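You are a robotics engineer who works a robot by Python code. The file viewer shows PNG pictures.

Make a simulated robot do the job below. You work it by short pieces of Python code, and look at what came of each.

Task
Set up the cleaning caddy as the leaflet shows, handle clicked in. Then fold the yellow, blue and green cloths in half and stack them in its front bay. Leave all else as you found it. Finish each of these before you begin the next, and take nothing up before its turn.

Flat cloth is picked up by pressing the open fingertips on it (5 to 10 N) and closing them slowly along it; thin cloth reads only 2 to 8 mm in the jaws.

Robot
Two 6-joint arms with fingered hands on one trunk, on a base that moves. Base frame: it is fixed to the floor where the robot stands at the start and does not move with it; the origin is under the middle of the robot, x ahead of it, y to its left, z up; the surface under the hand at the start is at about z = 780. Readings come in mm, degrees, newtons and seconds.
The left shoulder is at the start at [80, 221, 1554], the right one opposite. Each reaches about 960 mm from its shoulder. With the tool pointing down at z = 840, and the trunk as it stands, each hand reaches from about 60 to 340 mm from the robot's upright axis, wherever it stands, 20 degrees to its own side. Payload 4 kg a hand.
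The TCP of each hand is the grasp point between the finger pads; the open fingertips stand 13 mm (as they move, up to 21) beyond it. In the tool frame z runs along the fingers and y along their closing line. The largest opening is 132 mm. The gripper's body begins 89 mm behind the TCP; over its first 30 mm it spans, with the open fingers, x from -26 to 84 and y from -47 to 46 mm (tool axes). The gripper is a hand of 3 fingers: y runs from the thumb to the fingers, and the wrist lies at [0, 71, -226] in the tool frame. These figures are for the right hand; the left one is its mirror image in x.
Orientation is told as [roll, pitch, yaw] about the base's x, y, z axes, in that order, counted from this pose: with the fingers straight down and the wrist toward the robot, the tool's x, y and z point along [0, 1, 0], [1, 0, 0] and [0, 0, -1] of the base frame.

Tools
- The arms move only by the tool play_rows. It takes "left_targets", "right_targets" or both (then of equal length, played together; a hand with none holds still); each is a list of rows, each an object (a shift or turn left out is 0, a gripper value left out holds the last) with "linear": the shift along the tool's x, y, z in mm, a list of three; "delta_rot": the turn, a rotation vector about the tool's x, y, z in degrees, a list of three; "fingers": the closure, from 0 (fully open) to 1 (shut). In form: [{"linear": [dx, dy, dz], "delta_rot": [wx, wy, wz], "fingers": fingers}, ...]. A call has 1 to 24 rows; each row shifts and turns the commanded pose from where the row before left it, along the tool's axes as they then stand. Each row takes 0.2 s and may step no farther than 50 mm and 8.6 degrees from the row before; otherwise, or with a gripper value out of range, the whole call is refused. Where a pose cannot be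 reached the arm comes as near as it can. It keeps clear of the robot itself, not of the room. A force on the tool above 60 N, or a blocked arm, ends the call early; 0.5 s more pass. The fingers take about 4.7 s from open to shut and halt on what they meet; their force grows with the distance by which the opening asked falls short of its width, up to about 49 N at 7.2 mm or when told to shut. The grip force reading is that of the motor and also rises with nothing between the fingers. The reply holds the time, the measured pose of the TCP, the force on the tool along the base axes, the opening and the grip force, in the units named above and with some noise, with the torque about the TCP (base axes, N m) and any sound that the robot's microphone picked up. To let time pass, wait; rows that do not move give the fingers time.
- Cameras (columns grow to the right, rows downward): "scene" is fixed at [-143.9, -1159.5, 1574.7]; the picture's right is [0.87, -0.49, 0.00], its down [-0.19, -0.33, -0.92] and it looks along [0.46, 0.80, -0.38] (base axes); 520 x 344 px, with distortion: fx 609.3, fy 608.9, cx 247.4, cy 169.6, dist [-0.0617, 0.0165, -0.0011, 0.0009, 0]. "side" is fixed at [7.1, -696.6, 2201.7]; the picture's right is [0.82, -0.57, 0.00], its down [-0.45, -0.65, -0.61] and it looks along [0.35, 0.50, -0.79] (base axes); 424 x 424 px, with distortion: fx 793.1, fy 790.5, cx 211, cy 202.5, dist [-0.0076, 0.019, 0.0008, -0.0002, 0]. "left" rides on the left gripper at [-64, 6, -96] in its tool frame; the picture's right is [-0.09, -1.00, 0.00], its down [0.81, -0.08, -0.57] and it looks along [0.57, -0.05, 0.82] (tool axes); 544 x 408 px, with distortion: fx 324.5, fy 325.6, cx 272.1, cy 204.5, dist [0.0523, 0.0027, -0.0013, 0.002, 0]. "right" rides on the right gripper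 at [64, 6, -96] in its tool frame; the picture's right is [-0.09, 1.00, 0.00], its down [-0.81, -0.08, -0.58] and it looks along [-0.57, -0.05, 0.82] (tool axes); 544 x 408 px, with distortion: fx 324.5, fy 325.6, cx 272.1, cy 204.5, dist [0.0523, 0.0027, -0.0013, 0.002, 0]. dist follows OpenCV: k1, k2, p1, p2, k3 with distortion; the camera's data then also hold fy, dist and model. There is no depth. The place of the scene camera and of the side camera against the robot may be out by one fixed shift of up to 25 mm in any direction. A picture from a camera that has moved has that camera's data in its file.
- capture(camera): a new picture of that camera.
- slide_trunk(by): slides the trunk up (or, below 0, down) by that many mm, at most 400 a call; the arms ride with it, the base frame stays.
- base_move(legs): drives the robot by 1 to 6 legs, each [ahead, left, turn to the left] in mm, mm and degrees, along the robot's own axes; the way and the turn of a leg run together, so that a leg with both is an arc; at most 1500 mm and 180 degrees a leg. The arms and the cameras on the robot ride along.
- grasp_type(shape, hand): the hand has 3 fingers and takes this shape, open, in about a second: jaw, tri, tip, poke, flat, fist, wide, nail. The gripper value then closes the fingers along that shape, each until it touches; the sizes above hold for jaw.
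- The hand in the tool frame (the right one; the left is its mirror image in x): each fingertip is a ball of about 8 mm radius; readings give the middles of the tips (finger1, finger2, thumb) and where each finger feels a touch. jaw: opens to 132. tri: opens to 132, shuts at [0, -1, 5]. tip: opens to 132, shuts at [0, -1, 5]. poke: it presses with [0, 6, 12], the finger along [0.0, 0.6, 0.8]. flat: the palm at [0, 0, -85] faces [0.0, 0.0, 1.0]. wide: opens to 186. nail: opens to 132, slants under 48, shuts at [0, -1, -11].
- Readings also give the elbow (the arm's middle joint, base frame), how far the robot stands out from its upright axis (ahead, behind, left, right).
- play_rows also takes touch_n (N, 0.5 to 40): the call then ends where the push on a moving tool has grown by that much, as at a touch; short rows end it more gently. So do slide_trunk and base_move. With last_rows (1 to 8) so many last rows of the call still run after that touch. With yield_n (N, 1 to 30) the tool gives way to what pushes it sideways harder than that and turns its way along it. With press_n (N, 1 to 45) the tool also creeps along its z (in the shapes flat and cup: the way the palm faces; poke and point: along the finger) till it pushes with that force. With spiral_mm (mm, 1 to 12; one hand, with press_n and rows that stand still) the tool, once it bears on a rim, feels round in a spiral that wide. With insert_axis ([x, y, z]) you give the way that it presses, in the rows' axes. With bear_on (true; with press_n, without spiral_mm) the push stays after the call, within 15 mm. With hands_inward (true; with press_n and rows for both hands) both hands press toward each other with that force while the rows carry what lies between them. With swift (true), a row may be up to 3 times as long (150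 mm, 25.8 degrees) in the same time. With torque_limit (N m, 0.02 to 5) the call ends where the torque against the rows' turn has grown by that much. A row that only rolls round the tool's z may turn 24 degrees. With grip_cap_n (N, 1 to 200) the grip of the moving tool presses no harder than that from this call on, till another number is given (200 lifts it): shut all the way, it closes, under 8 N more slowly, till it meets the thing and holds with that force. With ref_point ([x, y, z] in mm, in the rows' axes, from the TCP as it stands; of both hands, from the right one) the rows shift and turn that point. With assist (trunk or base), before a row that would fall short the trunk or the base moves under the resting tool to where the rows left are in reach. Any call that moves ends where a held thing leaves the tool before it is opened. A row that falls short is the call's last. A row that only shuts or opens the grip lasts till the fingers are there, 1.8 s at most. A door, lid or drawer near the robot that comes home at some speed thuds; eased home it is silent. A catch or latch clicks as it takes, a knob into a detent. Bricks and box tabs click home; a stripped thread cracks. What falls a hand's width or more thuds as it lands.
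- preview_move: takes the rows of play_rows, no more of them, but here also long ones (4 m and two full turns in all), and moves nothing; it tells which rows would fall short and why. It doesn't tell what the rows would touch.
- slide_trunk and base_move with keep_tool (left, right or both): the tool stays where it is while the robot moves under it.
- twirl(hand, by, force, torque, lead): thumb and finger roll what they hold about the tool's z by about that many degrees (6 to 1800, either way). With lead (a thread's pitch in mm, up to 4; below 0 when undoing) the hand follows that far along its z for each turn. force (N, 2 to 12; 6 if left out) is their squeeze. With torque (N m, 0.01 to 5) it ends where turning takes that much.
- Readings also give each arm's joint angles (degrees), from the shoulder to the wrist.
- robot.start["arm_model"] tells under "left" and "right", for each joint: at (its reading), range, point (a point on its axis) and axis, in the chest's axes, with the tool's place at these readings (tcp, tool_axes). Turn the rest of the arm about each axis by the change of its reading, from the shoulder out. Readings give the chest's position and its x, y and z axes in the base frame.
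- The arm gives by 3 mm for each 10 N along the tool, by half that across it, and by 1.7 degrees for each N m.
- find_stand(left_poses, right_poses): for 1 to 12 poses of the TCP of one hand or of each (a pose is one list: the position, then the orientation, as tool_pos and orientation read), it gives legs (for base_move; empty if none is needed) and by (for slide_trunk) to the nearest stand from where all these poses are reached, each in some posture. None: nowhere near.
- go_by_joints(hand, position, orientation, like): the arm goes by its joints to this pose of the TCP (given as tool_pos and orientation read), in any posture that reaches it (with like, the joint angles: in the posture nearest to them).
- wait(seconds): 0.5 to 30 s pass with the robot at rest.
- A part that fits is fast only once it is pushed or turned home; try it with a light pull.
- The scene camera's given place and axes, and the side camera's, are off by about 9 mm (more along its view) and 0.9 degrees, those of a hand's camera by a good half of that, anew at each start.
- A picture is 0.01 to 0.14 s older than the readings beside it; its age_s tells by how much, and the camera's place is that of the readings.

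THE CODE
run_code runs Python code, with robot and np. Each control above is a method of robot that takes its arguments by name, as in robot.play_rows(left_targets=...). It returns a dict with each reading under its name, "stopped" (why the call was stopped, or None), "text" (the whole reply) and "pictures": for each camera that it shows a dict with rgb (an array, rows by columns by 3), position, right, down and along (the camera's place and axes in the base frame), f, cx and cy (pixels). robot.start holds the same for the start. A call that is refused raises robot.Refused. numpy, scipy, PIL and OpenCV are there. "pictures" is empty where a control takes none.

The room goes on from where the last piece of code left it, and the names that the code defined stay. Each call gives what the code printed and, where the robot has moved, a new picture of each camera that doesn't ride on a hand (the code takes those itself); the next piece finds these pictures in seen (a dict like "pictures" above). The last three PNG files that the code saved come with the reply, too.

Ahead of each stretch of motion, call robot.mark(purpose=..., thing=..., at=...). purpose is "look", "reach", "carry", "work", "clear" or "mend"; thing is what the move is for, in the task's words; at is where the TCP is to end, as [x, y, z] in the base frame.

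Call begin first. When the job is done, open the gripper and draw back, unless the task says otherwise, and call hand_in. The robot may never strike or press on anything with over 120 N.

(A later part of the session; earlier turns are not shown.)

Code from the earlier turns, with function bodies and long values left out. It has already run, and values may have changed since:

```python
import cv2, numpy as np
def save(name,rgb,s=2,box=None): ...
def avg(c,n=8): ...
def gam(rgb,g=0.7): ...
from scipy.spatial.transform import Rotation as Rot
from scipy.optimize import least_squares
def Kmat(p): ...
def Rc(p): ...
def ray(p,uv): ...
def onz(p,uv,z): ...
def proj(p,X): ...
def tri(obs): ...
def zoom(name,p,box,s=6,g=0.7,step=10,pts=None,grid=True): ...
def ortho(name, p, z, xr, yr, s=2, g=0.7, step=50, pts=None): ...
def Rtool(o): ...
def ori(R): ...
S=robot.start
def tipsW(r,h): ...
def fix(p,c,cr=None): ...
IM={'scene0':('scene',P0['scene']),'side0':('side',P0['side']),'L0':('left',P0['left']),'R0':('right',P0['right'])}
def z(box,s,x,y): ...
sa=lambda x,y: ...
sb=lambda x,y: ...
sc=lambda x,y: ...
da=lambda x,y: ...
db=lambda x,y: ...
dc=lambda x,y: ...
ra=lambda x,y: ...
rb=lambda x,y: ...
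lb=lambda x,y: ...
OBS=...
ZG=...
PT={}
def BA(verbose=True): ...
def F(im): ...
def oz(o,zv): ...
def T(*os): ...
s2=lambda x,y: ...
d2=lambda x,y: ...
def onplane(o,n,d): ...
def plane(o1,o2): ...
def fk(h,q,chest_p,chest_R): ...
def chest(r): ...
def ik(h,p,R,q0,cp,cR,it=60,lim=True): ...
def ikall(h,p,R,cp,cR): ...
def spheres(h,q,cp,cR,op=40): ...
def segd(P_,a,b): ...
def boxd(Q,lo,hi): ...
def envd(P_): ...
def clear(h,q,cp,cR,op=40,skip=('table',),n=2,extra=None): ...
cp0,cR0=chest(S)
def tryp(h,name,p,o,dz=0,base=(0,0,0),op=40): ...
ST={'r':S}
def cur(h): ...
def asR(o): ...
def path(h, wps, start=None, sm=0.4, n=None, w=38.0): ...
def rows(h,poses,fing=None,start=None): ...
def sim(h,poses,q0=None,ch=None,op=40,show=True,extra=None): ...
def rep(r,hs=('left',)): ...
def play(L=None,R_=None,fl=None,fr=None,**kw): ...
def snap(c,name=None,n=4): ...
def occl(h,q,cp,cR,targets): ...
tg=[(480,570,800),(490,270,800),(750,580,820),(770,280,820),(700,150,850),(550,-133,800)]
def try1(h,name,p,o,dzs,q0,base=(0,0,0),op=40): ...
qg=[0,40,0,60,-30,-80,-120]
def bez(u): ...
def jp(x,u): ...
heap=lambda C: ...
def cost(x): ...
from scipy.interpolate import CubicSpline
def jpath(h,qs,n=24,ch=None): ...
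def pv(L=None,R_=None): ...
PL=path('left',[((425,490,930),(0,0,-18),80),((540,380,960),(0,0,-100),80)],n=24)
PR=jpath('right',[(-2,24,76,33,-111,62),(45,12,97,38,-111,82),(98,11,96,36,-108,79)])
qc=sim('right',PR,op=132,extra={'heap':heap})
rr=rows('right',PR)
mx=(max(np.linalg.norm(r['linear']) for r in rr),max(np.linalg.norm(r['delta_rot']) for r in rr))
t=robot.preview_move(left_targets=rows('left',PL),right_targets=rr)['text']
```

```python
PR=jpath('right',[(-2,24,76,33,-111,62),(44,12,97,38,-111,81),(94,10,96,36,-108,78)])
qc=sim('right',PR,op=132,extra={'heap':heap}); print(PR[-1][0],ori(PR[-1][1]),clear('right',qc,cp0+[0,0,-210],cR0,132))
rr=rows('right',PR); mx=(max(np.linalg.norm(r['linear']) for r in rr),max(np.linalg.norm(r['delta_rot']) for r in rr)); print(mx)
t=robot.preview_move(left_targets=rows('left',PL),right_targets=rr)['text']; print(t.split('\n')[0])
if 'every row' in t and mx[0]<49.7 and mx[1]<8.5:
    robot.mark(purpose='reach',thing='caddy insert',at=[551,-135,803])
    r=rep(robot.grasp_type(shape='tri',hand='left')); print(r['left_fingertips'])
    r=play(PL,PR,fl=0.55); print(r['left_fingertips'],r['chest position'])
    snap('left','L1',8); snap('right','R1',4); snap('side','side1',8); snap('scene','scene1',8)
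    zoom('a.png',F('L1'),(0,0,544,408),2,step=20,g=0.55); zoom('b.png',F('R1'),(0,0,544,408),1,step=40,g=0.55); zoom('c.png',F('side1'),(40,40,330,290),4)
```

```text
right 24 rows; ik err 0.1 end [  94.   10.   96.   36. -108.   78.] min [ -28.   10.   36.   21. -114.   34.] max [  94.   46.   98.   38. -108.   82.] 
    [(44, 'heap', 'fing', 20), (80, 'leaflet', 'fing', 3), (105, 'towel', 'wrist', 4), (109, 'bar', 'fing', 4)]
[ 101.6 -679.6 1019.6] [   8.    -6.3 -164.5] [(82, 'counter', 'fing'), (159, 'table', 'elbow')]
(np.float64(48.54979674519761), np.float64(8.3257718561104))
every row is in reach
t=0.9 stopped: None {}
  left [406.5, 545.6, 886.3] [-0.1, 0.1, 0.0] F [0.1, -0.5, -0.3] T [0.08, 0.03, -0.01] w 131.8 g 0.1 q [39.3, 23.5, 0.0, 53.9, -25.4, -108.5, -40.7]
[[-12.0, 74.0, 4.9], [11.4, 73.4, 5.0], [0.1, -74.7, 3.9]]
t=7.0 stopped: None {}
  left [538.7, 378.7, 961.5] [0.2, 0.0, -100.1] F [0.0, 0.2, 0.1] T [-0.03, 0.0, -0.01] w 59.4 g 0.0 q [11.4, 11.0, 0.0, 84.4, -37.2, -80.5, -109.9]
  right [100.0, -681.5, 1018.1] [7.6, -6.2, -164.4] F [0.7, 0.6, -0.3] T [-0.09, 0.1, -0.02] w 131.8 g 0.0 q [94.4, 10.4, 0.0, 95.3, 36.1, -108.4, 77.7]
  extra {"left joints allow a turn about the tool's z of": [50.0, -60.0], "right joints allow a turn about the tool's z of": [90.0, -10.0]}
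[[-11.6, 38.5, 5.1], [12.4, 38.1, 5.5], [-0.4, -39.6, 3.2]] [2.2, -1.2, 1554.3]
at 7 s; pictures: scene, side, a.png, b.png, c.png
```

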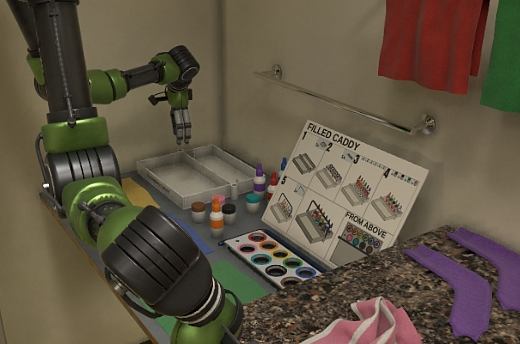

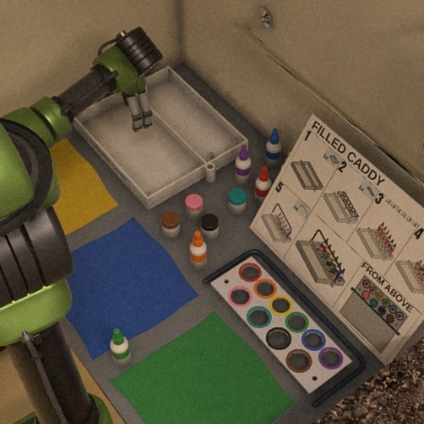

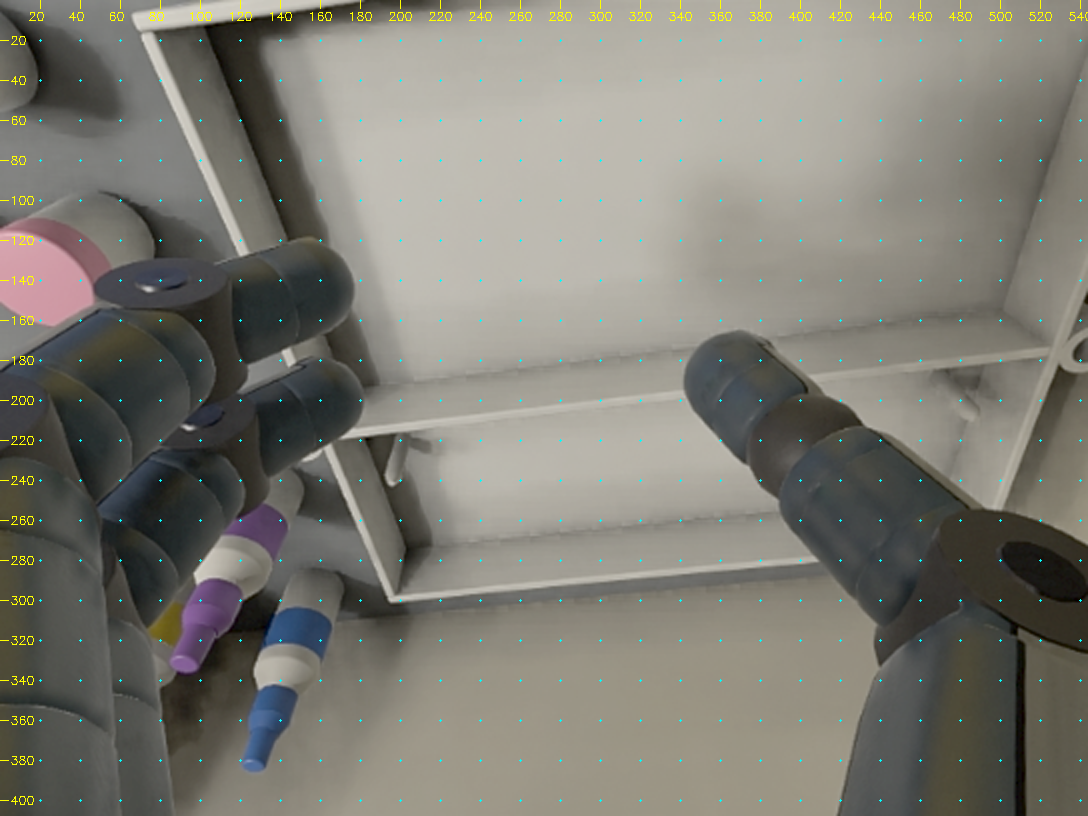

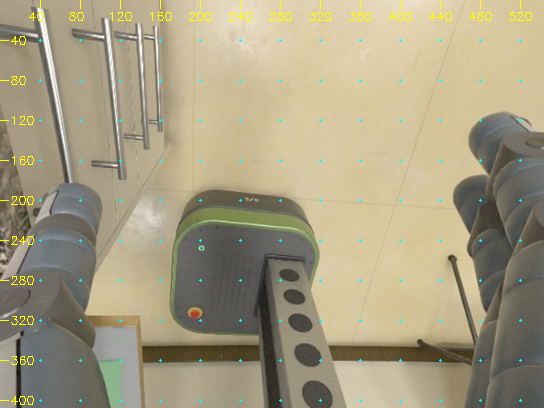

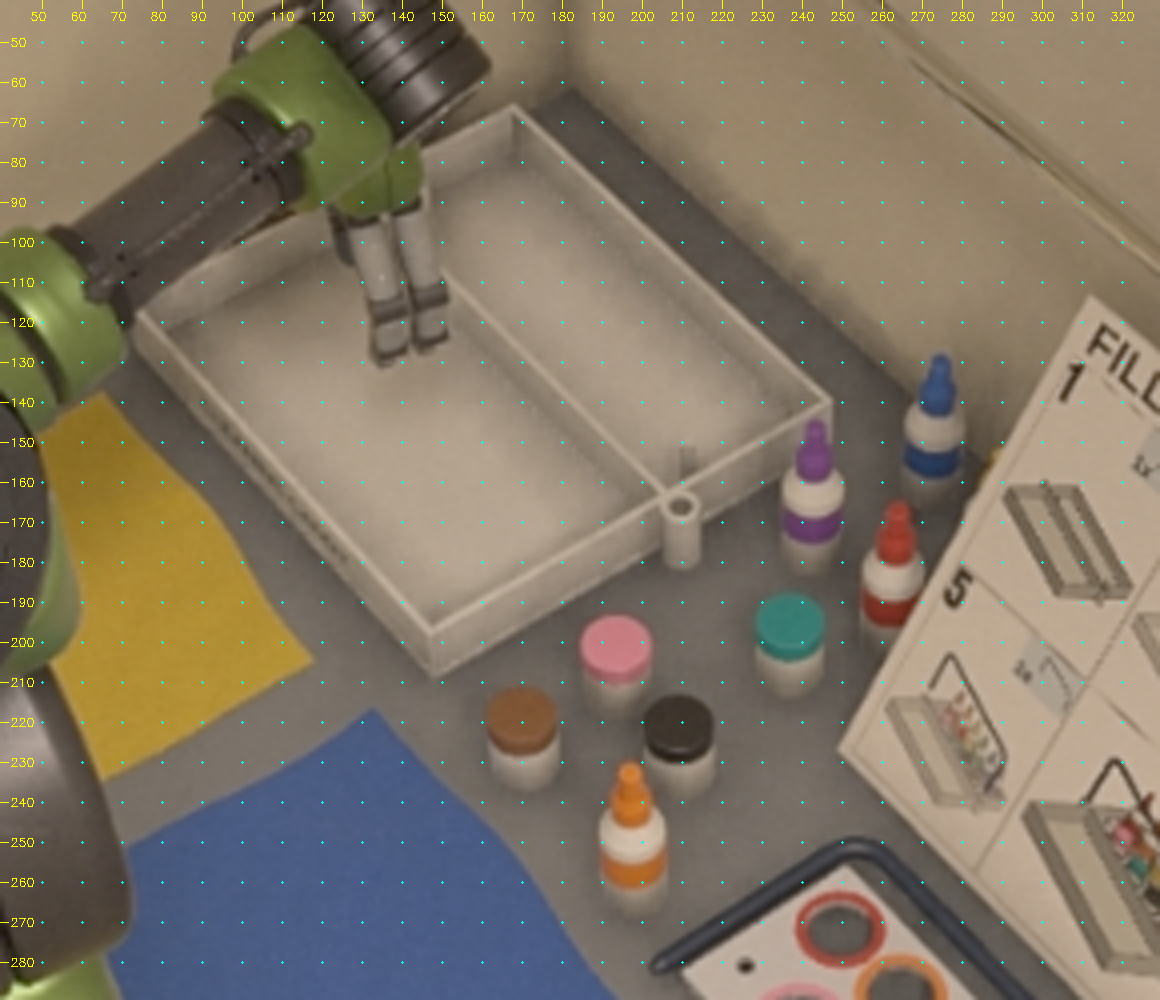

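```python
zoom('a.png',F('L1'),(60,180,260,400),5,g=1.0)
zoom('b.png',F('L1'),(440,140,544,270),8,g=1.0)
zoom('c.png',F('side1'),(135,120,260,215),10,g=0.9)
```

```text
at 7 s; pictures: a.png, b.png, c.png
```

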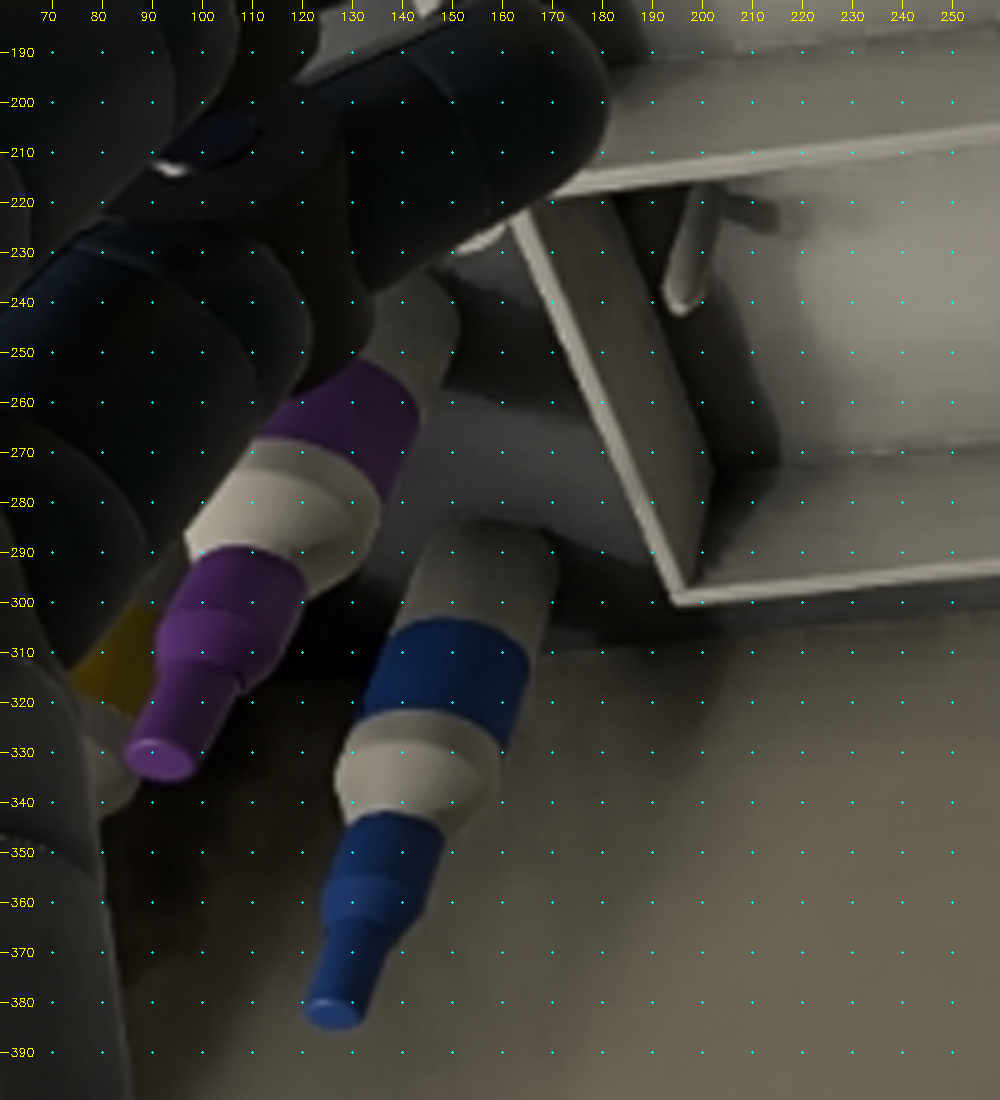

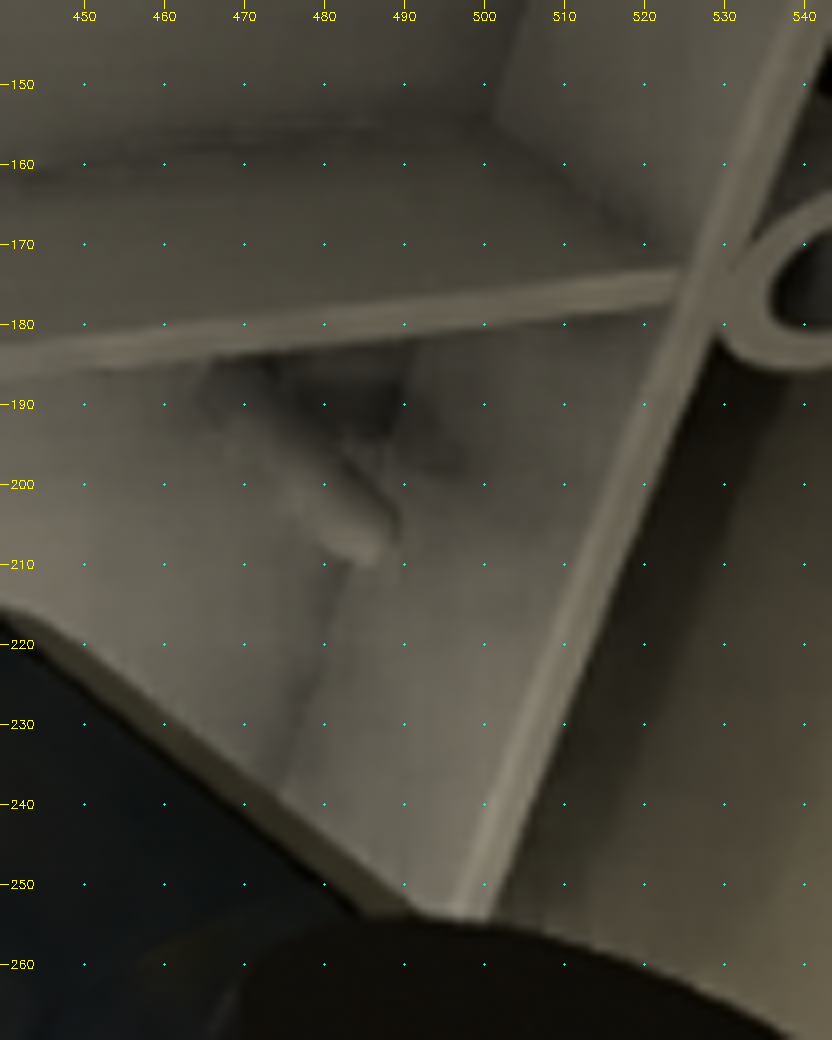

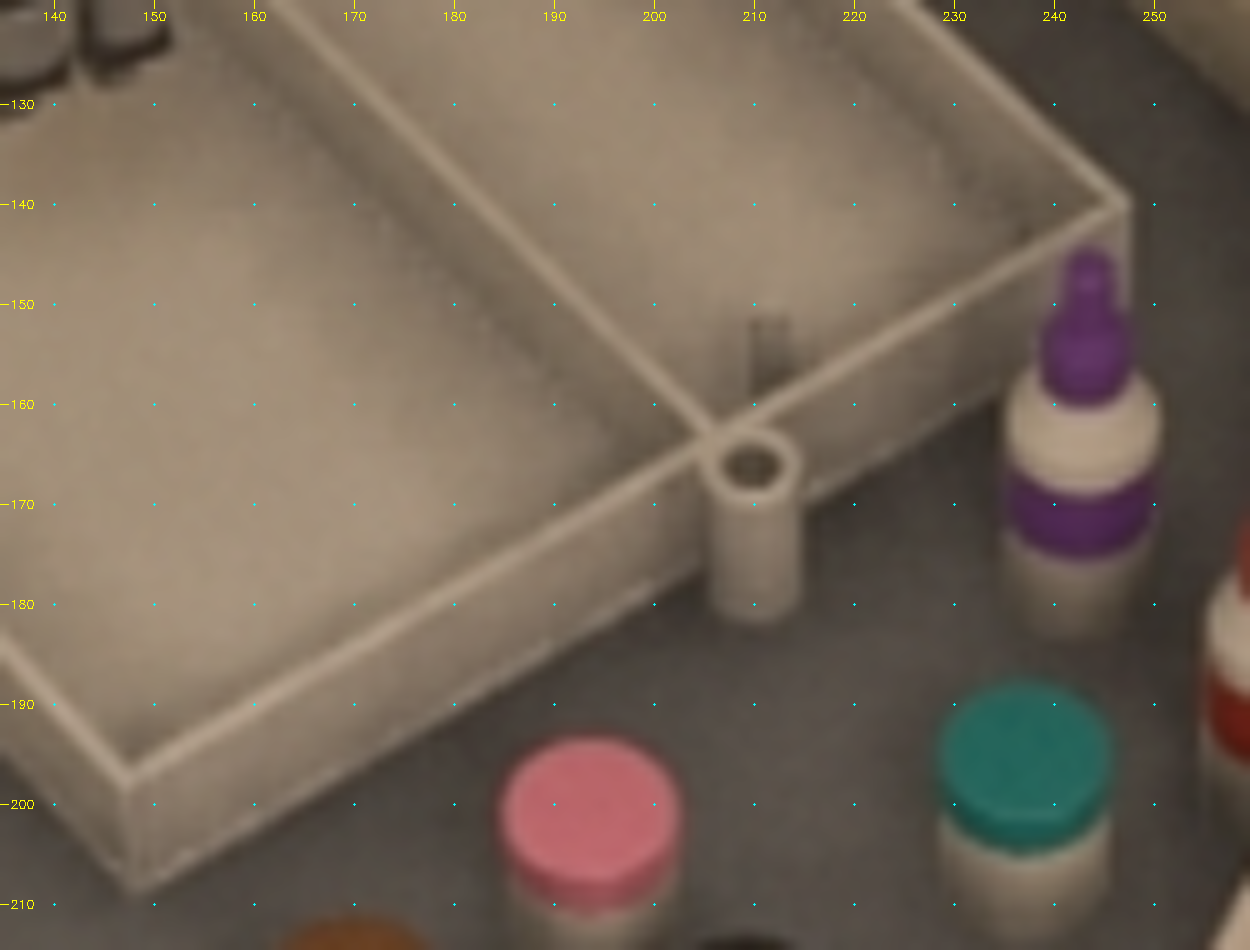

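```python
la=lambda x,y:('L1',z((60,180),5,x,y)); lb1=lambda x,y:('L1',z((440,140),8,x,y)); l2=lambda x,y:('L1',z((0,0),2,x,y))
dd=lambda x,y:('side0',z((135,120),10,x,y)); d4=lambda x,y:('side0',z((40,40),4,x,y))
OBS['c_fr']=[la(674,606),dd(1135,200)]
OBS['c_nr']=[l2(132,14),dd(124,784),sa(1075,682)]
OBS['t_purple']=[la(160,759),dd(1089,263),sb(538,324)]
OBS['t_blue']+=[la(334,1014)]
OBS['t_pink']=[dd(591,809),sb(291,525)]
OBS['t_brown']=[d4(521,712),sb(170,570)]
OBS['sockR']=[dd(750,467),sb(385,450)]
OBS['pinR']=[la(680,308),dd(768,316)+(1.0,),sb(400,415)+(1.0,)]
OBS['pinL']=[lb1(365,553),da(950,250)+(0.7,)]
OBS['divL']=[lb1(706,283),da(838,258)]
OBS['Y_fr']+=[d4(315,660)]; OBS['B_fl']+=[d4(373,708)]
ZG['rim']=['c_nl','c_fl','c_fr','c_nr','sockL','sockR','divL']; ZG['btop']+=['t_purple']; ZG['jtop']+=['t_pink','t_brown']; ZG['pin']=['pinL','pinR']
BA(False)
for k in ZG['rim']+ZG['pin']+ZG['btop']+ZG['jtop']+['pl_hl','pl_hr']: print(k,PT[k])
print(np.linalg.norm(PT['pinL']-PT['pinR']),np.linalg.norm(PT['pl_hl']-PT['pl_hr']))
ortho('a.png',F('L1'),PT['c_fr'][2],(600,800),(240,620),3.5,g=0.9,step=20)
```

```text
scene0 rms 0.17 []
side0 rms 0.18 []
L0 rms 0.11 []
R0 rms 0.22 []
L1 rms 0.24 []
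known scene0 [ 1.1 -0.1]
known scene0 [ 0.9 -0.5]
scene [13.93, 10.21, 9.73, -0.67, 0.56, 0.5]
side [8.17, 3.13, 9.77, -0.31, -0.47, 0.14]
left [1.75, 0.53, 1.57, -0.82, 0.51, 0.31]
right [-1.42, -0.8, 0.23, -0.11, -0.03, 0.23]
{'cloth': np.float64(782.4), 'plate': np.float64(802.4), 'btop': np.float64(893.1), 'jtop': np.float64(829.6), 'rim': np.float64(822.3), 'pin': np.float64(821.7)}
c_nl [471.8 580.7 822.3]
c_fl [753.2 593.2 822.3]
c_fr [771.4 276.2 822.3]
c_nr [489.  262.7 822.2]
sockL [635.4 599.4 822.3]
sockR [652.7 260.5 822.3]
divL [634.8 584.8 822.2]
pinL [667.9 562.6 821.7]
pinR [682.9 296.8 821.7]
t_orange [501.4  81.  893.3]
t_green [257.1 -17.5 893.1]
t_red [714.4 143.5 893.1]
t_blue [797.9 215.7 893. ]
t_purple [712.4 215.9 893.1]
t_teal [653.6 155.  829.6]
t_black [564.7 132.1 829.6]
t_pink [566.4 194.8 829.7]
t_brown [499.  184.6 829.5]
pl_hl [516.3   0.2 802.4]
pl_hr [ 530.7 -269.6  802.4]
266.28080827512593 270.2059990204565
at 7 s; pictures: a.png
```

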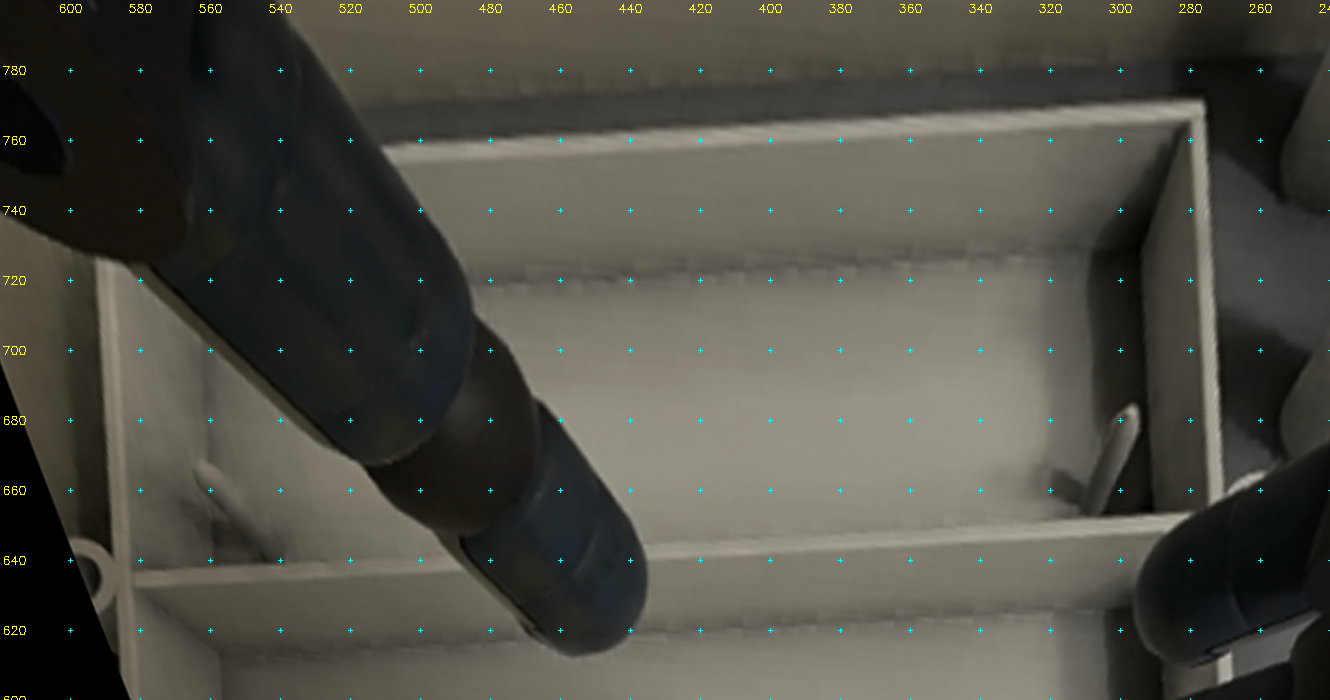

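```python
def toolpt(im,uv,xpl,pose):
    p=F(im); t,R=pose; o=R.T@(p['position']-t); d=R.T@ray(p,uv)[0]; return o+d*(xpl-o[0])/d[0]
pose1=cur('left'); pose0=(np.array(S['left_tool_pos']),Rtool(S['left_orientation']))
for n,uv,xp in [('f1 tip',(152,143),-12),('f1 barrel c',(80,140),-21),('f1 barrel e',(113,140),-21),('f1 barrel e',(47,142),-21),('f2 barrel c',(101,207),3),('f2 tip',(160,200),12),('th tip',(366,190),0),('th joint',(400,222),0),('th knuckle',(520,285),-11)]: print(n,toolpt('L1',uv,xp,pose1))
for n,uv,xp in [('th tip',(466,200),0),('th joint',(476,228),0),('th knuckle',(530,287),-11),('f1',(34,137),-12),('f1 barrel',(0,143),-21)]: print('open',n,toolpt('L0',uv,xp,pose0))
zoom('a.png',F('scene1'),(160,90,205,150),14,g=0.55)
zoom('b.png',F('side1'),(110,70,170,140),12,g=0.55)
zoom('c.png',F('scene0'),(195,105,275,170),12,g=0.55)
```

```text
f1 tip [-12.   38.9   7.3]
f1 barrel c [-21.   50.9 -12.4]
f1 barrel e [-21.   43.1 -10.7]
f1 barrel e [-21.   57.7 -15.2]
f2 barrel c [  3.   51.5 -10.3]
f2 tip [12.  39.   7.9]
th tip [  0.  -38.4   7. ]
th joint [  0.  -45.2 -11.2]
th knuckle [-11.  -56.7 -45.5]
open th tip [  0.  -74.5   2.7]
open th joint [  0.  -69.6 -13.6]
open th knuckle [-11.  -57.8 -47.4]
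open f1 [-12.   71.1   1.4]
open f1 barrel [-21.   63.8 -20.6]
at 7 s; pictures: a.png, b.png, c.png
```

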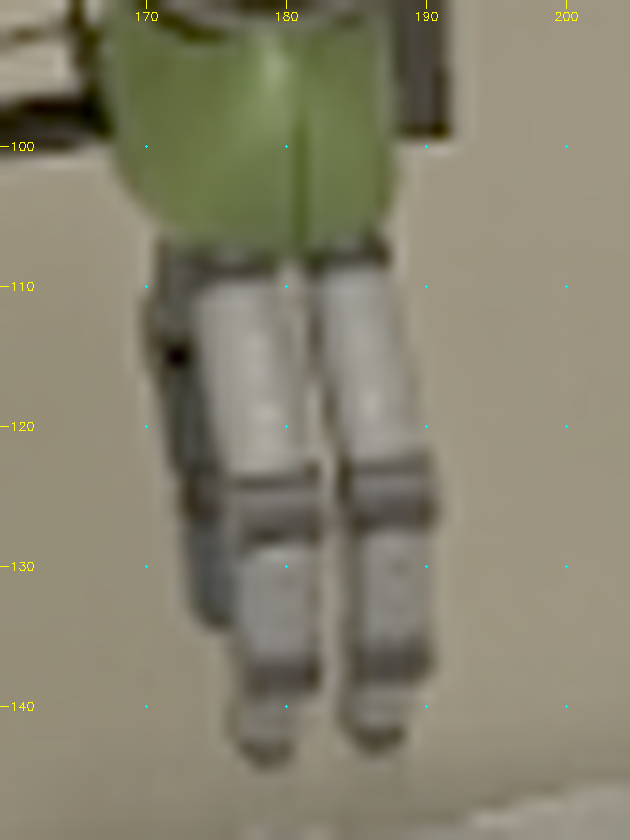

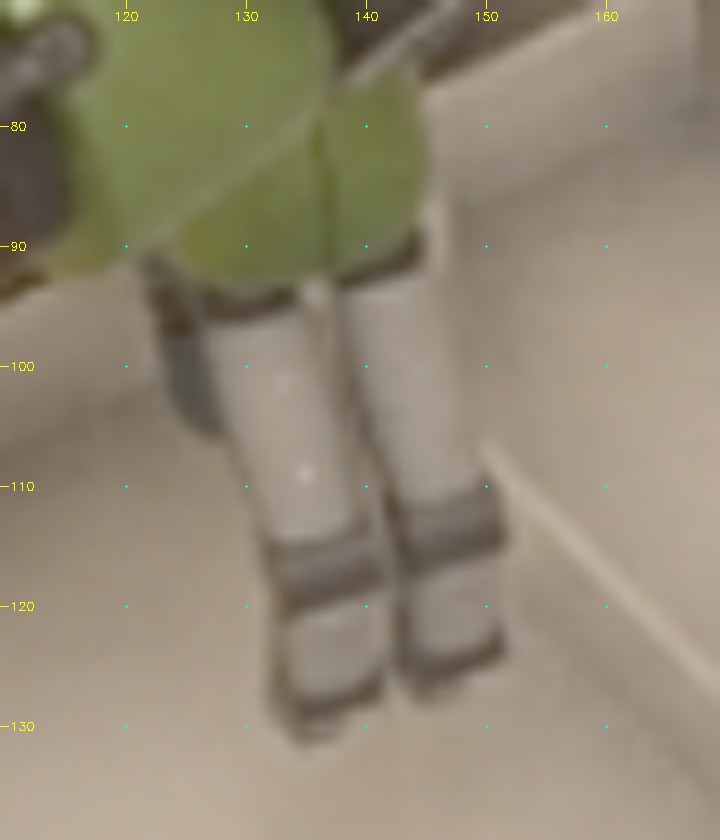

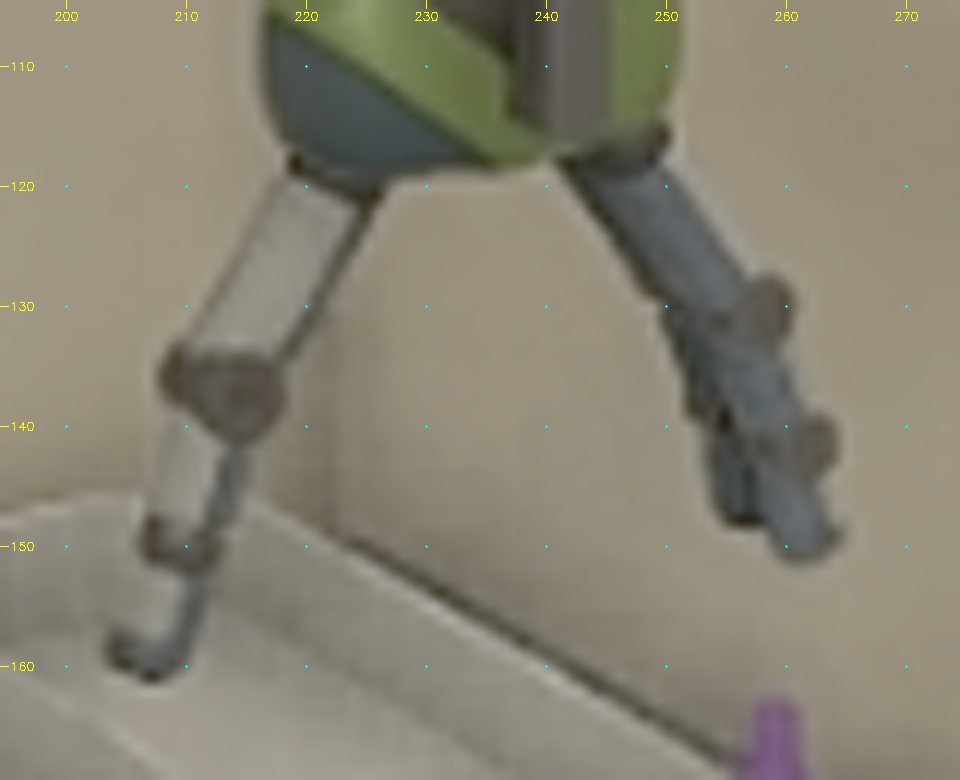

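```python
def unit(v): v=np.array(v,float); return v/np.linalg.norm(v)
def align(a,b):
    a,b=unit(a),unit(b); c=np.cross(a,b); return Rot.from_rotvec(unit(c)*np.arctan2(np.linalg.norm(c),a@b)).as_matrix()
K=np.array([0,0,1.])
def plategrip(mid,yawdeg,lam=30):
    a=np.radians(yawdeg); n=np.array([np.cos(a),np.sin(a),0]); u=np.array([np.sin(a),-np.cos(a),0]); l=np.radians(lam)
    R=np.array([np.cos(l)*n+np.sin(l)*K,u,np.sin(l)*n-np.cos(l)*K]).T
    R=align(R@np.array([-12,129,1.]),u)@R
    return np.array(mid)-R@np.array([-6,-0.5,4.5]),R
dv=PT['h_red']-PT['h_purple']; yawP=np.degrees(np.arctan2(-dv[0],dv[1])); print('plate yaw',yawP)
midP=(PT['h_orange']+PT['h_blue'])/2-[0,0,3.3]; pg,Rg=plategrip(midP,yawP); print(pg,ori(Rg),pg+Rg@[12,64,5])
pin=pg+[151.5,564,3]
for n,p in [('pick',pg),('pick up',pg+[0,0,135]),('place',pin),('place up',pin+[0,0,130])]: try1('left',n,p,Rg,(-180,-210),qg,op=124)
hov=pg+[-10,0,75]
PL=path('left',[((545,40,965),Rg,160),(hov,Rg,140)]); 
q1,e=ik('left',*cur('left'),ST['r']['left_joint angles'],cp0+[0,0,-210],cR0); print(q1,e)
sim('left',PL,q0=q1,ch=(cp0+[0,0,-210],cR0),op=124)
print(oz(('R1',(60,120)),800),onz(F('R1'),(66,180),780))
```

```text
plate yaw 2.9984934756700636
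[ 578.6 -131.4  806. ] [ 29.9  -3.  -82.6] [ 599.6 -193.1  811. ]
pick  -180 [ -47.   35.   47.  -42. -100.  -24.]  [(55, 'leaflet', 'fing'), (60, 'table', 'cam')]
pick  -210 [ -47.   34.   54.  -43. -105.  -29.]  [(55, 'leaflet', 'fing'), (60, 'table', 'cam')]
pick up  -180 [ -47.   34.   71.  -48. -115.  -42.] ERR 9 [(122, 'leaflet', 'fing'), (126, 'counter', 'fing')]
pick up  -210 [ -47.   35.   75.  -50. -115.  -46.] ERR 25 [(120, 'counter', 'fing'), (120, 'leaflet', 'fing')]
place  -180 [ 14.  31.  55. -40. -60. -72.]  [(63, 'table', 'cam'), (70, 'bwall', 'fing')]
place  -210 [ 14.  30.  61. -38. -64. -76.]  [(63, 'table', 'cam'), (70, 'bwall', 'fing')]
place up  -180 [ 14.  31.  76. -35. -77. -86.]  [(70, 'bwall', 'fing'), (92, 'bar', 'wrist')]
place up  -210 [ 14.  32.  80. -34. -81. -89.]  [(70, 'bwall', 'fing'), (92, 'bar', 'wrist')]
[  11.2   19.8    0.   108.7  -38.7 -106.9 -130.1] 0.15282850836128878
left 20 rows; ik err 29.9 end [ -48.   32.   70.  -47. -115.  -38.] min [ -48.   13.   70.  -55. -115. -129.] max [  10.   32.  117.  -39. -107.  -38.] 
    [(102, 'leaflet', 'fing', 19), (120, 'counter', 'fing', 19), (135, 'table', 'cam', 19), (153, 'lwall', 'fing', 0)]
[ 269.  -632.3  800. ] [ 279.2 -563.3  780. ]
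at 7 s; pictures: none, as the robot has not moved
```

```python
for dz in(-130,-150):
    ch=(cp0+[0,0,dz],cR0); print('dz',dz)
    q1,e=ik('left',*cur('left'),ST['r']['left_joint angles'],*ch)
    hov=pg+[-10,0,60]
    PL=path('left',[((585,30,950),Rg,160),(hov,Rg,140),(pg,Rg,50)]); q2=sim('left',PL,q0=q1,ch=ch,op=124)
    PC=path('left',[(pg+[10,0,128],Rg,80),(pg+[90,300,130],Rg,150),(pin+[0,0,110],Rg,150),(pin,Rg,60)],start=(pg,Rg)); sim('left',PC,q0=q2,ch=ch,op=124)
```

```text
dz -130
left 26 rows; ik err 0.2 end [-47.  42.  25. -42. -89. -15.] min [ -48.   10.   25.  -48. -109. -121.] max [ 10.  42. 106. -37. -89. -15.] 
    [(55, 'leaflet', 'fing', 25), (60, 'table', 'cam', 25), (117, 'counter', 'wrist', 25), (153, 'lwall', 'fing', 0)]
left 39 rows; ik err 0.3 end [ 14.  35.  40. -45. -52. -63.] min [ -47.   19.   28.  -47. -109.  -79.] max [ 14.  41.  85. -37. -52. -16.] 
    [(29, 'leaflet', 'fing', 19), (63, 'table', 'cam', 38), (70, 'bwall', 'fing', 29), (97, 'bar', 'wrist', 28)]
dz -150
left 26 rows; ik err 0.3 end [-47.  38.  36. -42. -94. -19.] min [ -48.   11.   36.  -49. -111. -123.] max [ 10.  38. 108. -38. -94. -19.] 
    [(55, 'leaflet', 'fing', 25), (60, 'table', 'cam', 25), (116, 'counter', 'wrist', 25), (153, 'lwall', 'fing', 0)]
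left 39 rows; ik err 0.3 end [ 14.  33.  47. -43. -55. -67.] min [ -47.   20.   38.  -48. -111.  -81.] max [ 14.  38.  88. -36. -55. -20.] 
    [(29, 'leaflet', 'fing', 19), (63, 'table', 'cam', 38), (70, 'bwall', 'fing', 29), (96, 'bar', 'wrist', 28)]
at 7 s; pictures: none, as the robot has not moved
```

```python
robot.mark(purpose='reach',thing='caddy insert',at=pg.round().tolist())
r=rep(robot.slide_trunk(by=-150,keep_tool='left'),('left','right')); print(r['chest position'])
hov=pg+[0,0,45]
PL=path('left',[((585,30,950),Rg,170),(hov+[0,0,20],Rg,150),(hov,Rg,80)]); sim('left',PL,op=124); pv(PL)
r=play(PL,fl=0.06); print(r['left_fingertips'],r['chest position'])
snap('left','L2',6)
zoom('a.png',F('L2'),(0,0,544,408),2,step=20,g=0.7,pts=proj(F('L2'),[PT[k] for k in ZG['plate']]))
```

```text
t=9.8 stopped: None {}
  left [537.9, 379.0, 961.6] [0.2, 0.0, -100.1] F [-0.2, -0.2, -0.3] T [0.04, -0.04, -0.02] w 59.4 g 0.0 q [11.4, 15.3, 0.0, 104.2, -37.3, -99.8, -124.5]
  right [99.9, -681.6, 869.2] [7.7, -6.2, -164.4] F [0.0, 0.2, -0.1] T [-0.05, 0.01, -0.01] w 131.8 g 0.0 q [94.4, 10.5, 0.0, 95.5, 36.1, -108.5, 77.9]
[2.0, -1.0, 1403.7]
left 20 rows; ik err 0.1 end [ -47.   34.   51.  -43. -102.  -27.] min [ -47.   11.   51.  -49. -111. -123.] max [  11.   34.  107.  -37. -100.  -27.] 
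    [(78, 'leaflet', 'fing', 19), (105, 'table', 'cam', 19), (118, 'counter', 'fing', 18), (153, 'lwall', 'fing', 0)]
preview: ['every row is in reach']
t=14.2 stopped: None {}
  left [579.4, -131.2, 848.8] [29.9, -2.6, -82.5] F [-0.4, -0.2, -0.5] T [0.01, -0.05, -0.06] w 123.8 g 0.0 q [-47.2, 34.3, 0.0, 50.8, -43.0, -102.5, -26.6]
  extra {"left joints allow a turn about the tool's z of": [140.0, -210.0]}
[[-11.4, 70.1, 5.3], [11.3, 70.3, 5.2], [0.3, -71.1, 3.7]] [2.1, -2.9, 1403.8]
at 14 s; pictures: scene, side, a.png
```

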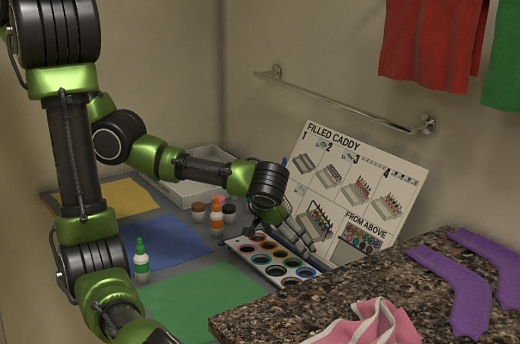

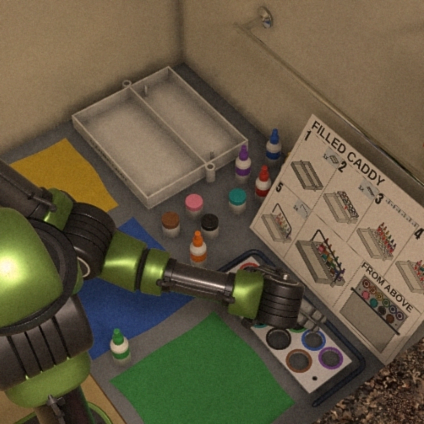

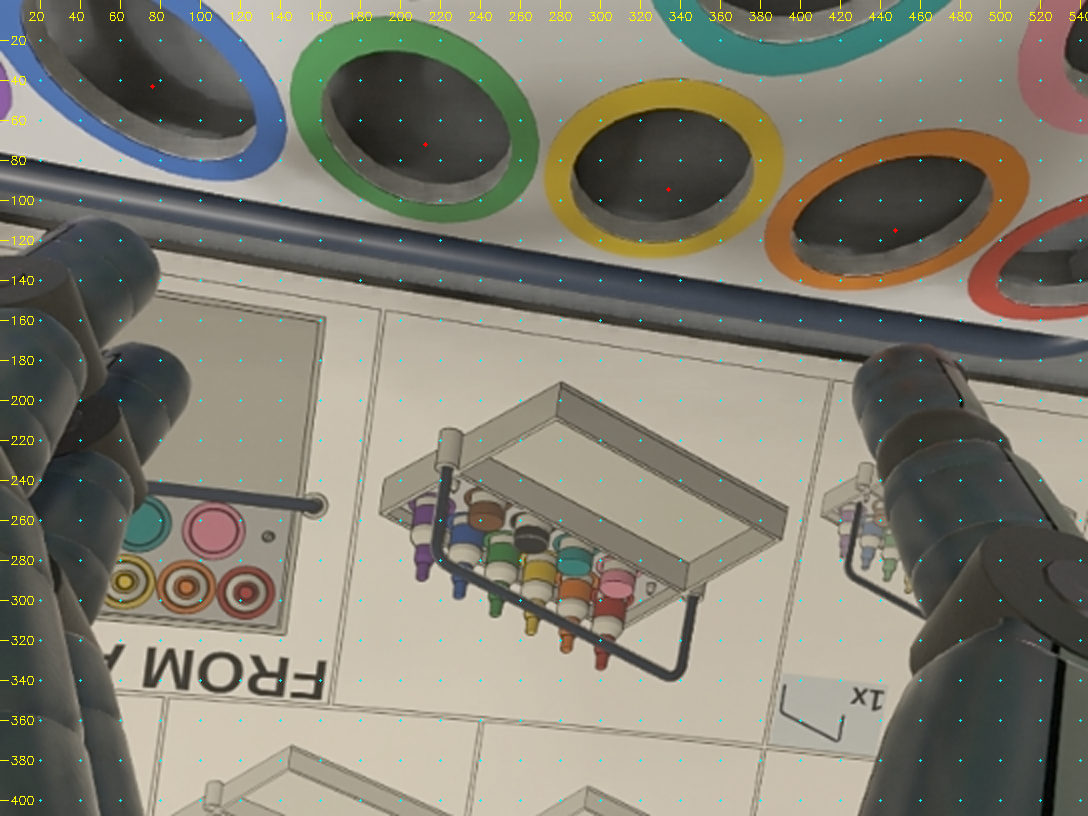

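```python
save('a.png',gam(IM['L2'][1]['rgb'][::-1,::-1].copy(),0.9),5,(120,55,370,235))
from scipy.ndimage import map_coordinates, gaussian_filter
def fitcirc(p,c,r,R_=None,span=3.,na=72,show=False):
    # edge points of a circle lying in a plane -> refined centre in that plane, radius
    img=p['rgb'].astype(float); c=np.array(c,float); E=np.eye(3) if R_ is None else R_
    for it in range(3):
        an=np.linspace(0,2*np.pi,na,endpoint=False); rs=np.linspace(-span,span,41); D=np.outer(np.cos(an),E[:,0])+np.outer(np.sin(an),E[:,1])
        X=c+D[:,None,:]*(r+rs)[None,:,None]; uv=proj(p,X.reshape(-1,3)).reshape(na,-1,2)
        ok=((uv[...,0]>1)&(uv[...,0]<img.shape[1]-2)&(uv[...,1]>1)&(uv[...,1]<img.shape[0]-2)).all(1)
        v=np.stack([map_coordinates(img[...,k],[uv[...,1],uv[...,0]],order=3,mode='nearest') for k in range(3)],-1)
        g=gaussian_filter(np.linalg.norm(np.gradient(v,axis=1),axis=2),(0,1.5)); j=g.argmax(1); w=g.max(1); ok&=(j>0)&(j<40)
        if ok.sum()<8: return None
        ok&=w>0.3*np.median(w[ok])
        pts=np.c_[np.cos(an),np.sin(an)]*(r+rs[j])[:,None]; pts=pts[ok]
        s=least_squares(lambda x:np.linalg.norm(pts-x[:2],axis=1)-x[2],[0,0,r],loss='cauchy',f_scale=0.3)
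        c=c+E[:,:2]@s.x[:2]; r=s.x[2]
    return c,r,int(ok.sum()),float(np.median(np.abs(s.fun)))
for k in ['h_orange','h_yellow','h_green','h_blue']:
    c,r,n,e=fitcirc(F('L2'),PT[k]-[2,0,0],23.5); print(k,c-PT[k],round(r,2),n,round(e,2))
    OBS[k]=[o for o in OBS[k] if o[0]!='L2']+[('L2',tuple(proj(F('L2'),c)),1.0)]
for k in ZG['plate']:
    if k[0]=='h':
        c,r,n,e=fitcirc(F('R0'),PT[k],23.5 if k[2:] in('red','orange','yellow','green','blue','purple') else 25,span=2); print('R0',k,c-PT[k],round(r,2),n,round(e,2))
        OBS[k]=[o for o in OBS[k] if o[0]!='R0']+[('R0',tuple(proj(F('R0'),c)),0.5)]
BA(False)
for k in ['h_orange','h_blue','pinL','pinR','pl_hl','pl_hr','c_fl','c_fr']: print(k,PT[k])
print(ST['r']['text'])
```

```text
h_orange [-1.2 -3.3  0. ] 23.57 72 0.15
h_yellow [-1.  -2.4  0. ] 23.57 68 0.14
h_green [-1.1 -1.3  0. ] 23.52 66 0.14
h_blue [-0.9 -0.5  0. ] 23.65 42 0.15
R0 h_red [-0.5 -0.7  0. ] 23.73 72 0.09
R0 h_orange [-0.5 -0.4  0. ] 23.81 70 0.1
R0 h_yellow [-0.2 -0.1  0. ] 23.86 65 0.17
R0 h_green [-0.4 -0.3  0. ] 23.82 71 0.1
R0 h_blue [-0.1 -0.4  0. ] 23.79 71 0.11
R0 h_purple [-0.  -0.4  0. ] 23.86 72 0.2
R0 h_pink [-0.3 -0.5  0. ] 25.51 67 0.12
R0 h_teal [-0.4 -0.7  0. ] 25.44 69 0.1
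R0 h_black [-0.4 -0.9  0. ] 25.34 72 0.1
R0 h_brown [-0.3 -0.8  0. ] 25.42 72 0.19
scene0 rms 0.17 []
side0 rms 0.17 []
L0 rms 0.13 []
R0 rms 0.2 []
L2 rms 0.17 []
L1 rms 0.22 []
known scene0 [ 1.3 -0.3]
known scene0 [ 0.8 -0.7]
known L0 [-3.  -7.6]
scene [14.02, 11.19, 5.22, -0.65, 0.58, 0.49]
side [8.37, 4.36, 5.61, -0.29, -0.46, 0.14]
left [2.24, 1.6, 1.03, -0.63, 0.48, 0.34]
right [-1.3, -0.69, 0.44, -0.09, 0.02, 0.24]
{'cloth': np.float64(781.4), 'plate': np.float64(801.6), 'btop': np.float64(892.6), 'jtop': np.float64(828.9), 'rim': np.float64(821.7), 'pin': np.float64(821.2)}
h_orange [571.9 -59.3 801.5]
h_blue [ 579.8 -206.4  801.6]
pinL [668.6 563.7 821.2]
pinR [683.5 296.7 821.2]
pl_hl [516.5  -0.4 801.5]
pl_hr [ 531.  -271.1  801.6]
c_fl [754.  594.  821.7]
c_fr [772.1 276.1 821.7]
clock: 14.2
left_tool_pos: [579.4, -131.2, 848.8]
left_orientation: [29.9, -2.6, -82.5]
left_force: [-0.4, -0.2, -0.5]
left_ft_torque: [0.01, -0.05, -0.06]
left_gripper_width: 123.8
left_finger_force: 0.0
left_shape: tri
left_fingertips: [[-11.4, 70.1, 5.3], [11.3, 70.3, 5.2], [0.3, -71.1, 3.7]]
left_joint angles: [-47.2, 34.3, 0.0, 50.8, -43.0, -102.5, -26.6]
left_elbow: [245.0, 43.0, 1116.0]
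right_tool_pos: [99.9, -681.7, 868.6]
right_orientation: [7.6, -6.2, -164.3]
right_force: [0.3, 0.2, 0.1]
right_ft_torque: [-0.04, 0.05, -0.01]
right_gripper_width: 131.8
right_finger_force: 0.1
right_shape: jaw
right_fingertips: [[12.2, 73.8, 5.6], [-12.3, 74.1, 4.6], [-0.1, -75.3, 3.8]]
right_joint angles: [94.4, 10.3, 0.0, 95.8, 36.1, -108.6, 77.9]
right_elbow: [72.0, -325.0, 1042.0]
left joints allow a turn about the tool's z of: [140.0, -210.0]
trunk travel left (down, up): [-657.0, 183.0]
robot x, y, heading: [-1.5, 1.2, -0.0]
stands out: [610.0, 290.0, 320.0, 750.0]
chest position: [2.1, -2.9, 1403.8]
chest axes: [[1.0, 0.0, -0.0015], [0.0, 1.0, 0.0021], [0.0015, -0.0021, 1.0]]
at 14 s; pictures: a.png
```

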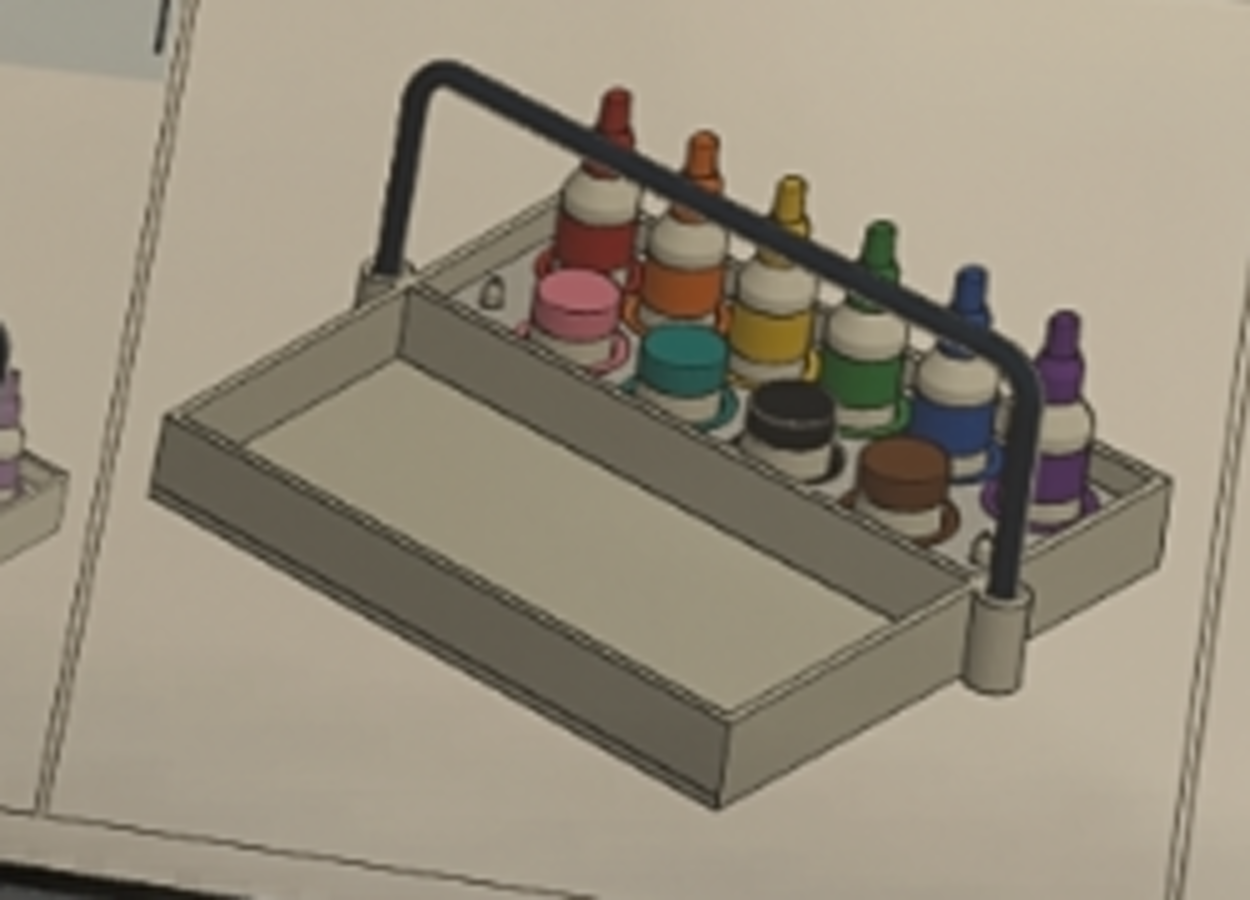

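```python
RD={'L0':S,'L2':ST['r']}
def ballpts(p,c,r=8.3,n=40):
    d=unit(c-p['position']); a=unit(np.cross(d,[0.3,0.2,1])); b=np.cross(d,a); an=np.linspace(0,2*np.pi,n,endpoint=False)
    return proj(p,c+r*(np.outer(np.cos(an),a)+np.outer(np.sin(an),b)))
tips={'L0':tipsW(S,'left'),'L2':tipsW(ST['r'],'left'),'L1':pose1[0]+np.array([[-11.6,38.5,5.1],[12.4,38.1,5.5],[-0.4,-39.6,3.2]])@pose1[1].T}
for im,nm in zip(['L0','L1','L2'],'abc'):
    zoom(nm+'.png',F(im),(0,90,544,250),3,step=20,g=0.5,pts=np.concatenate([ballpts(F(im),c) for c in tips[im]]),grid=False)
```

```text
at 14 s; pictures: a.png, b.png, c.png
```

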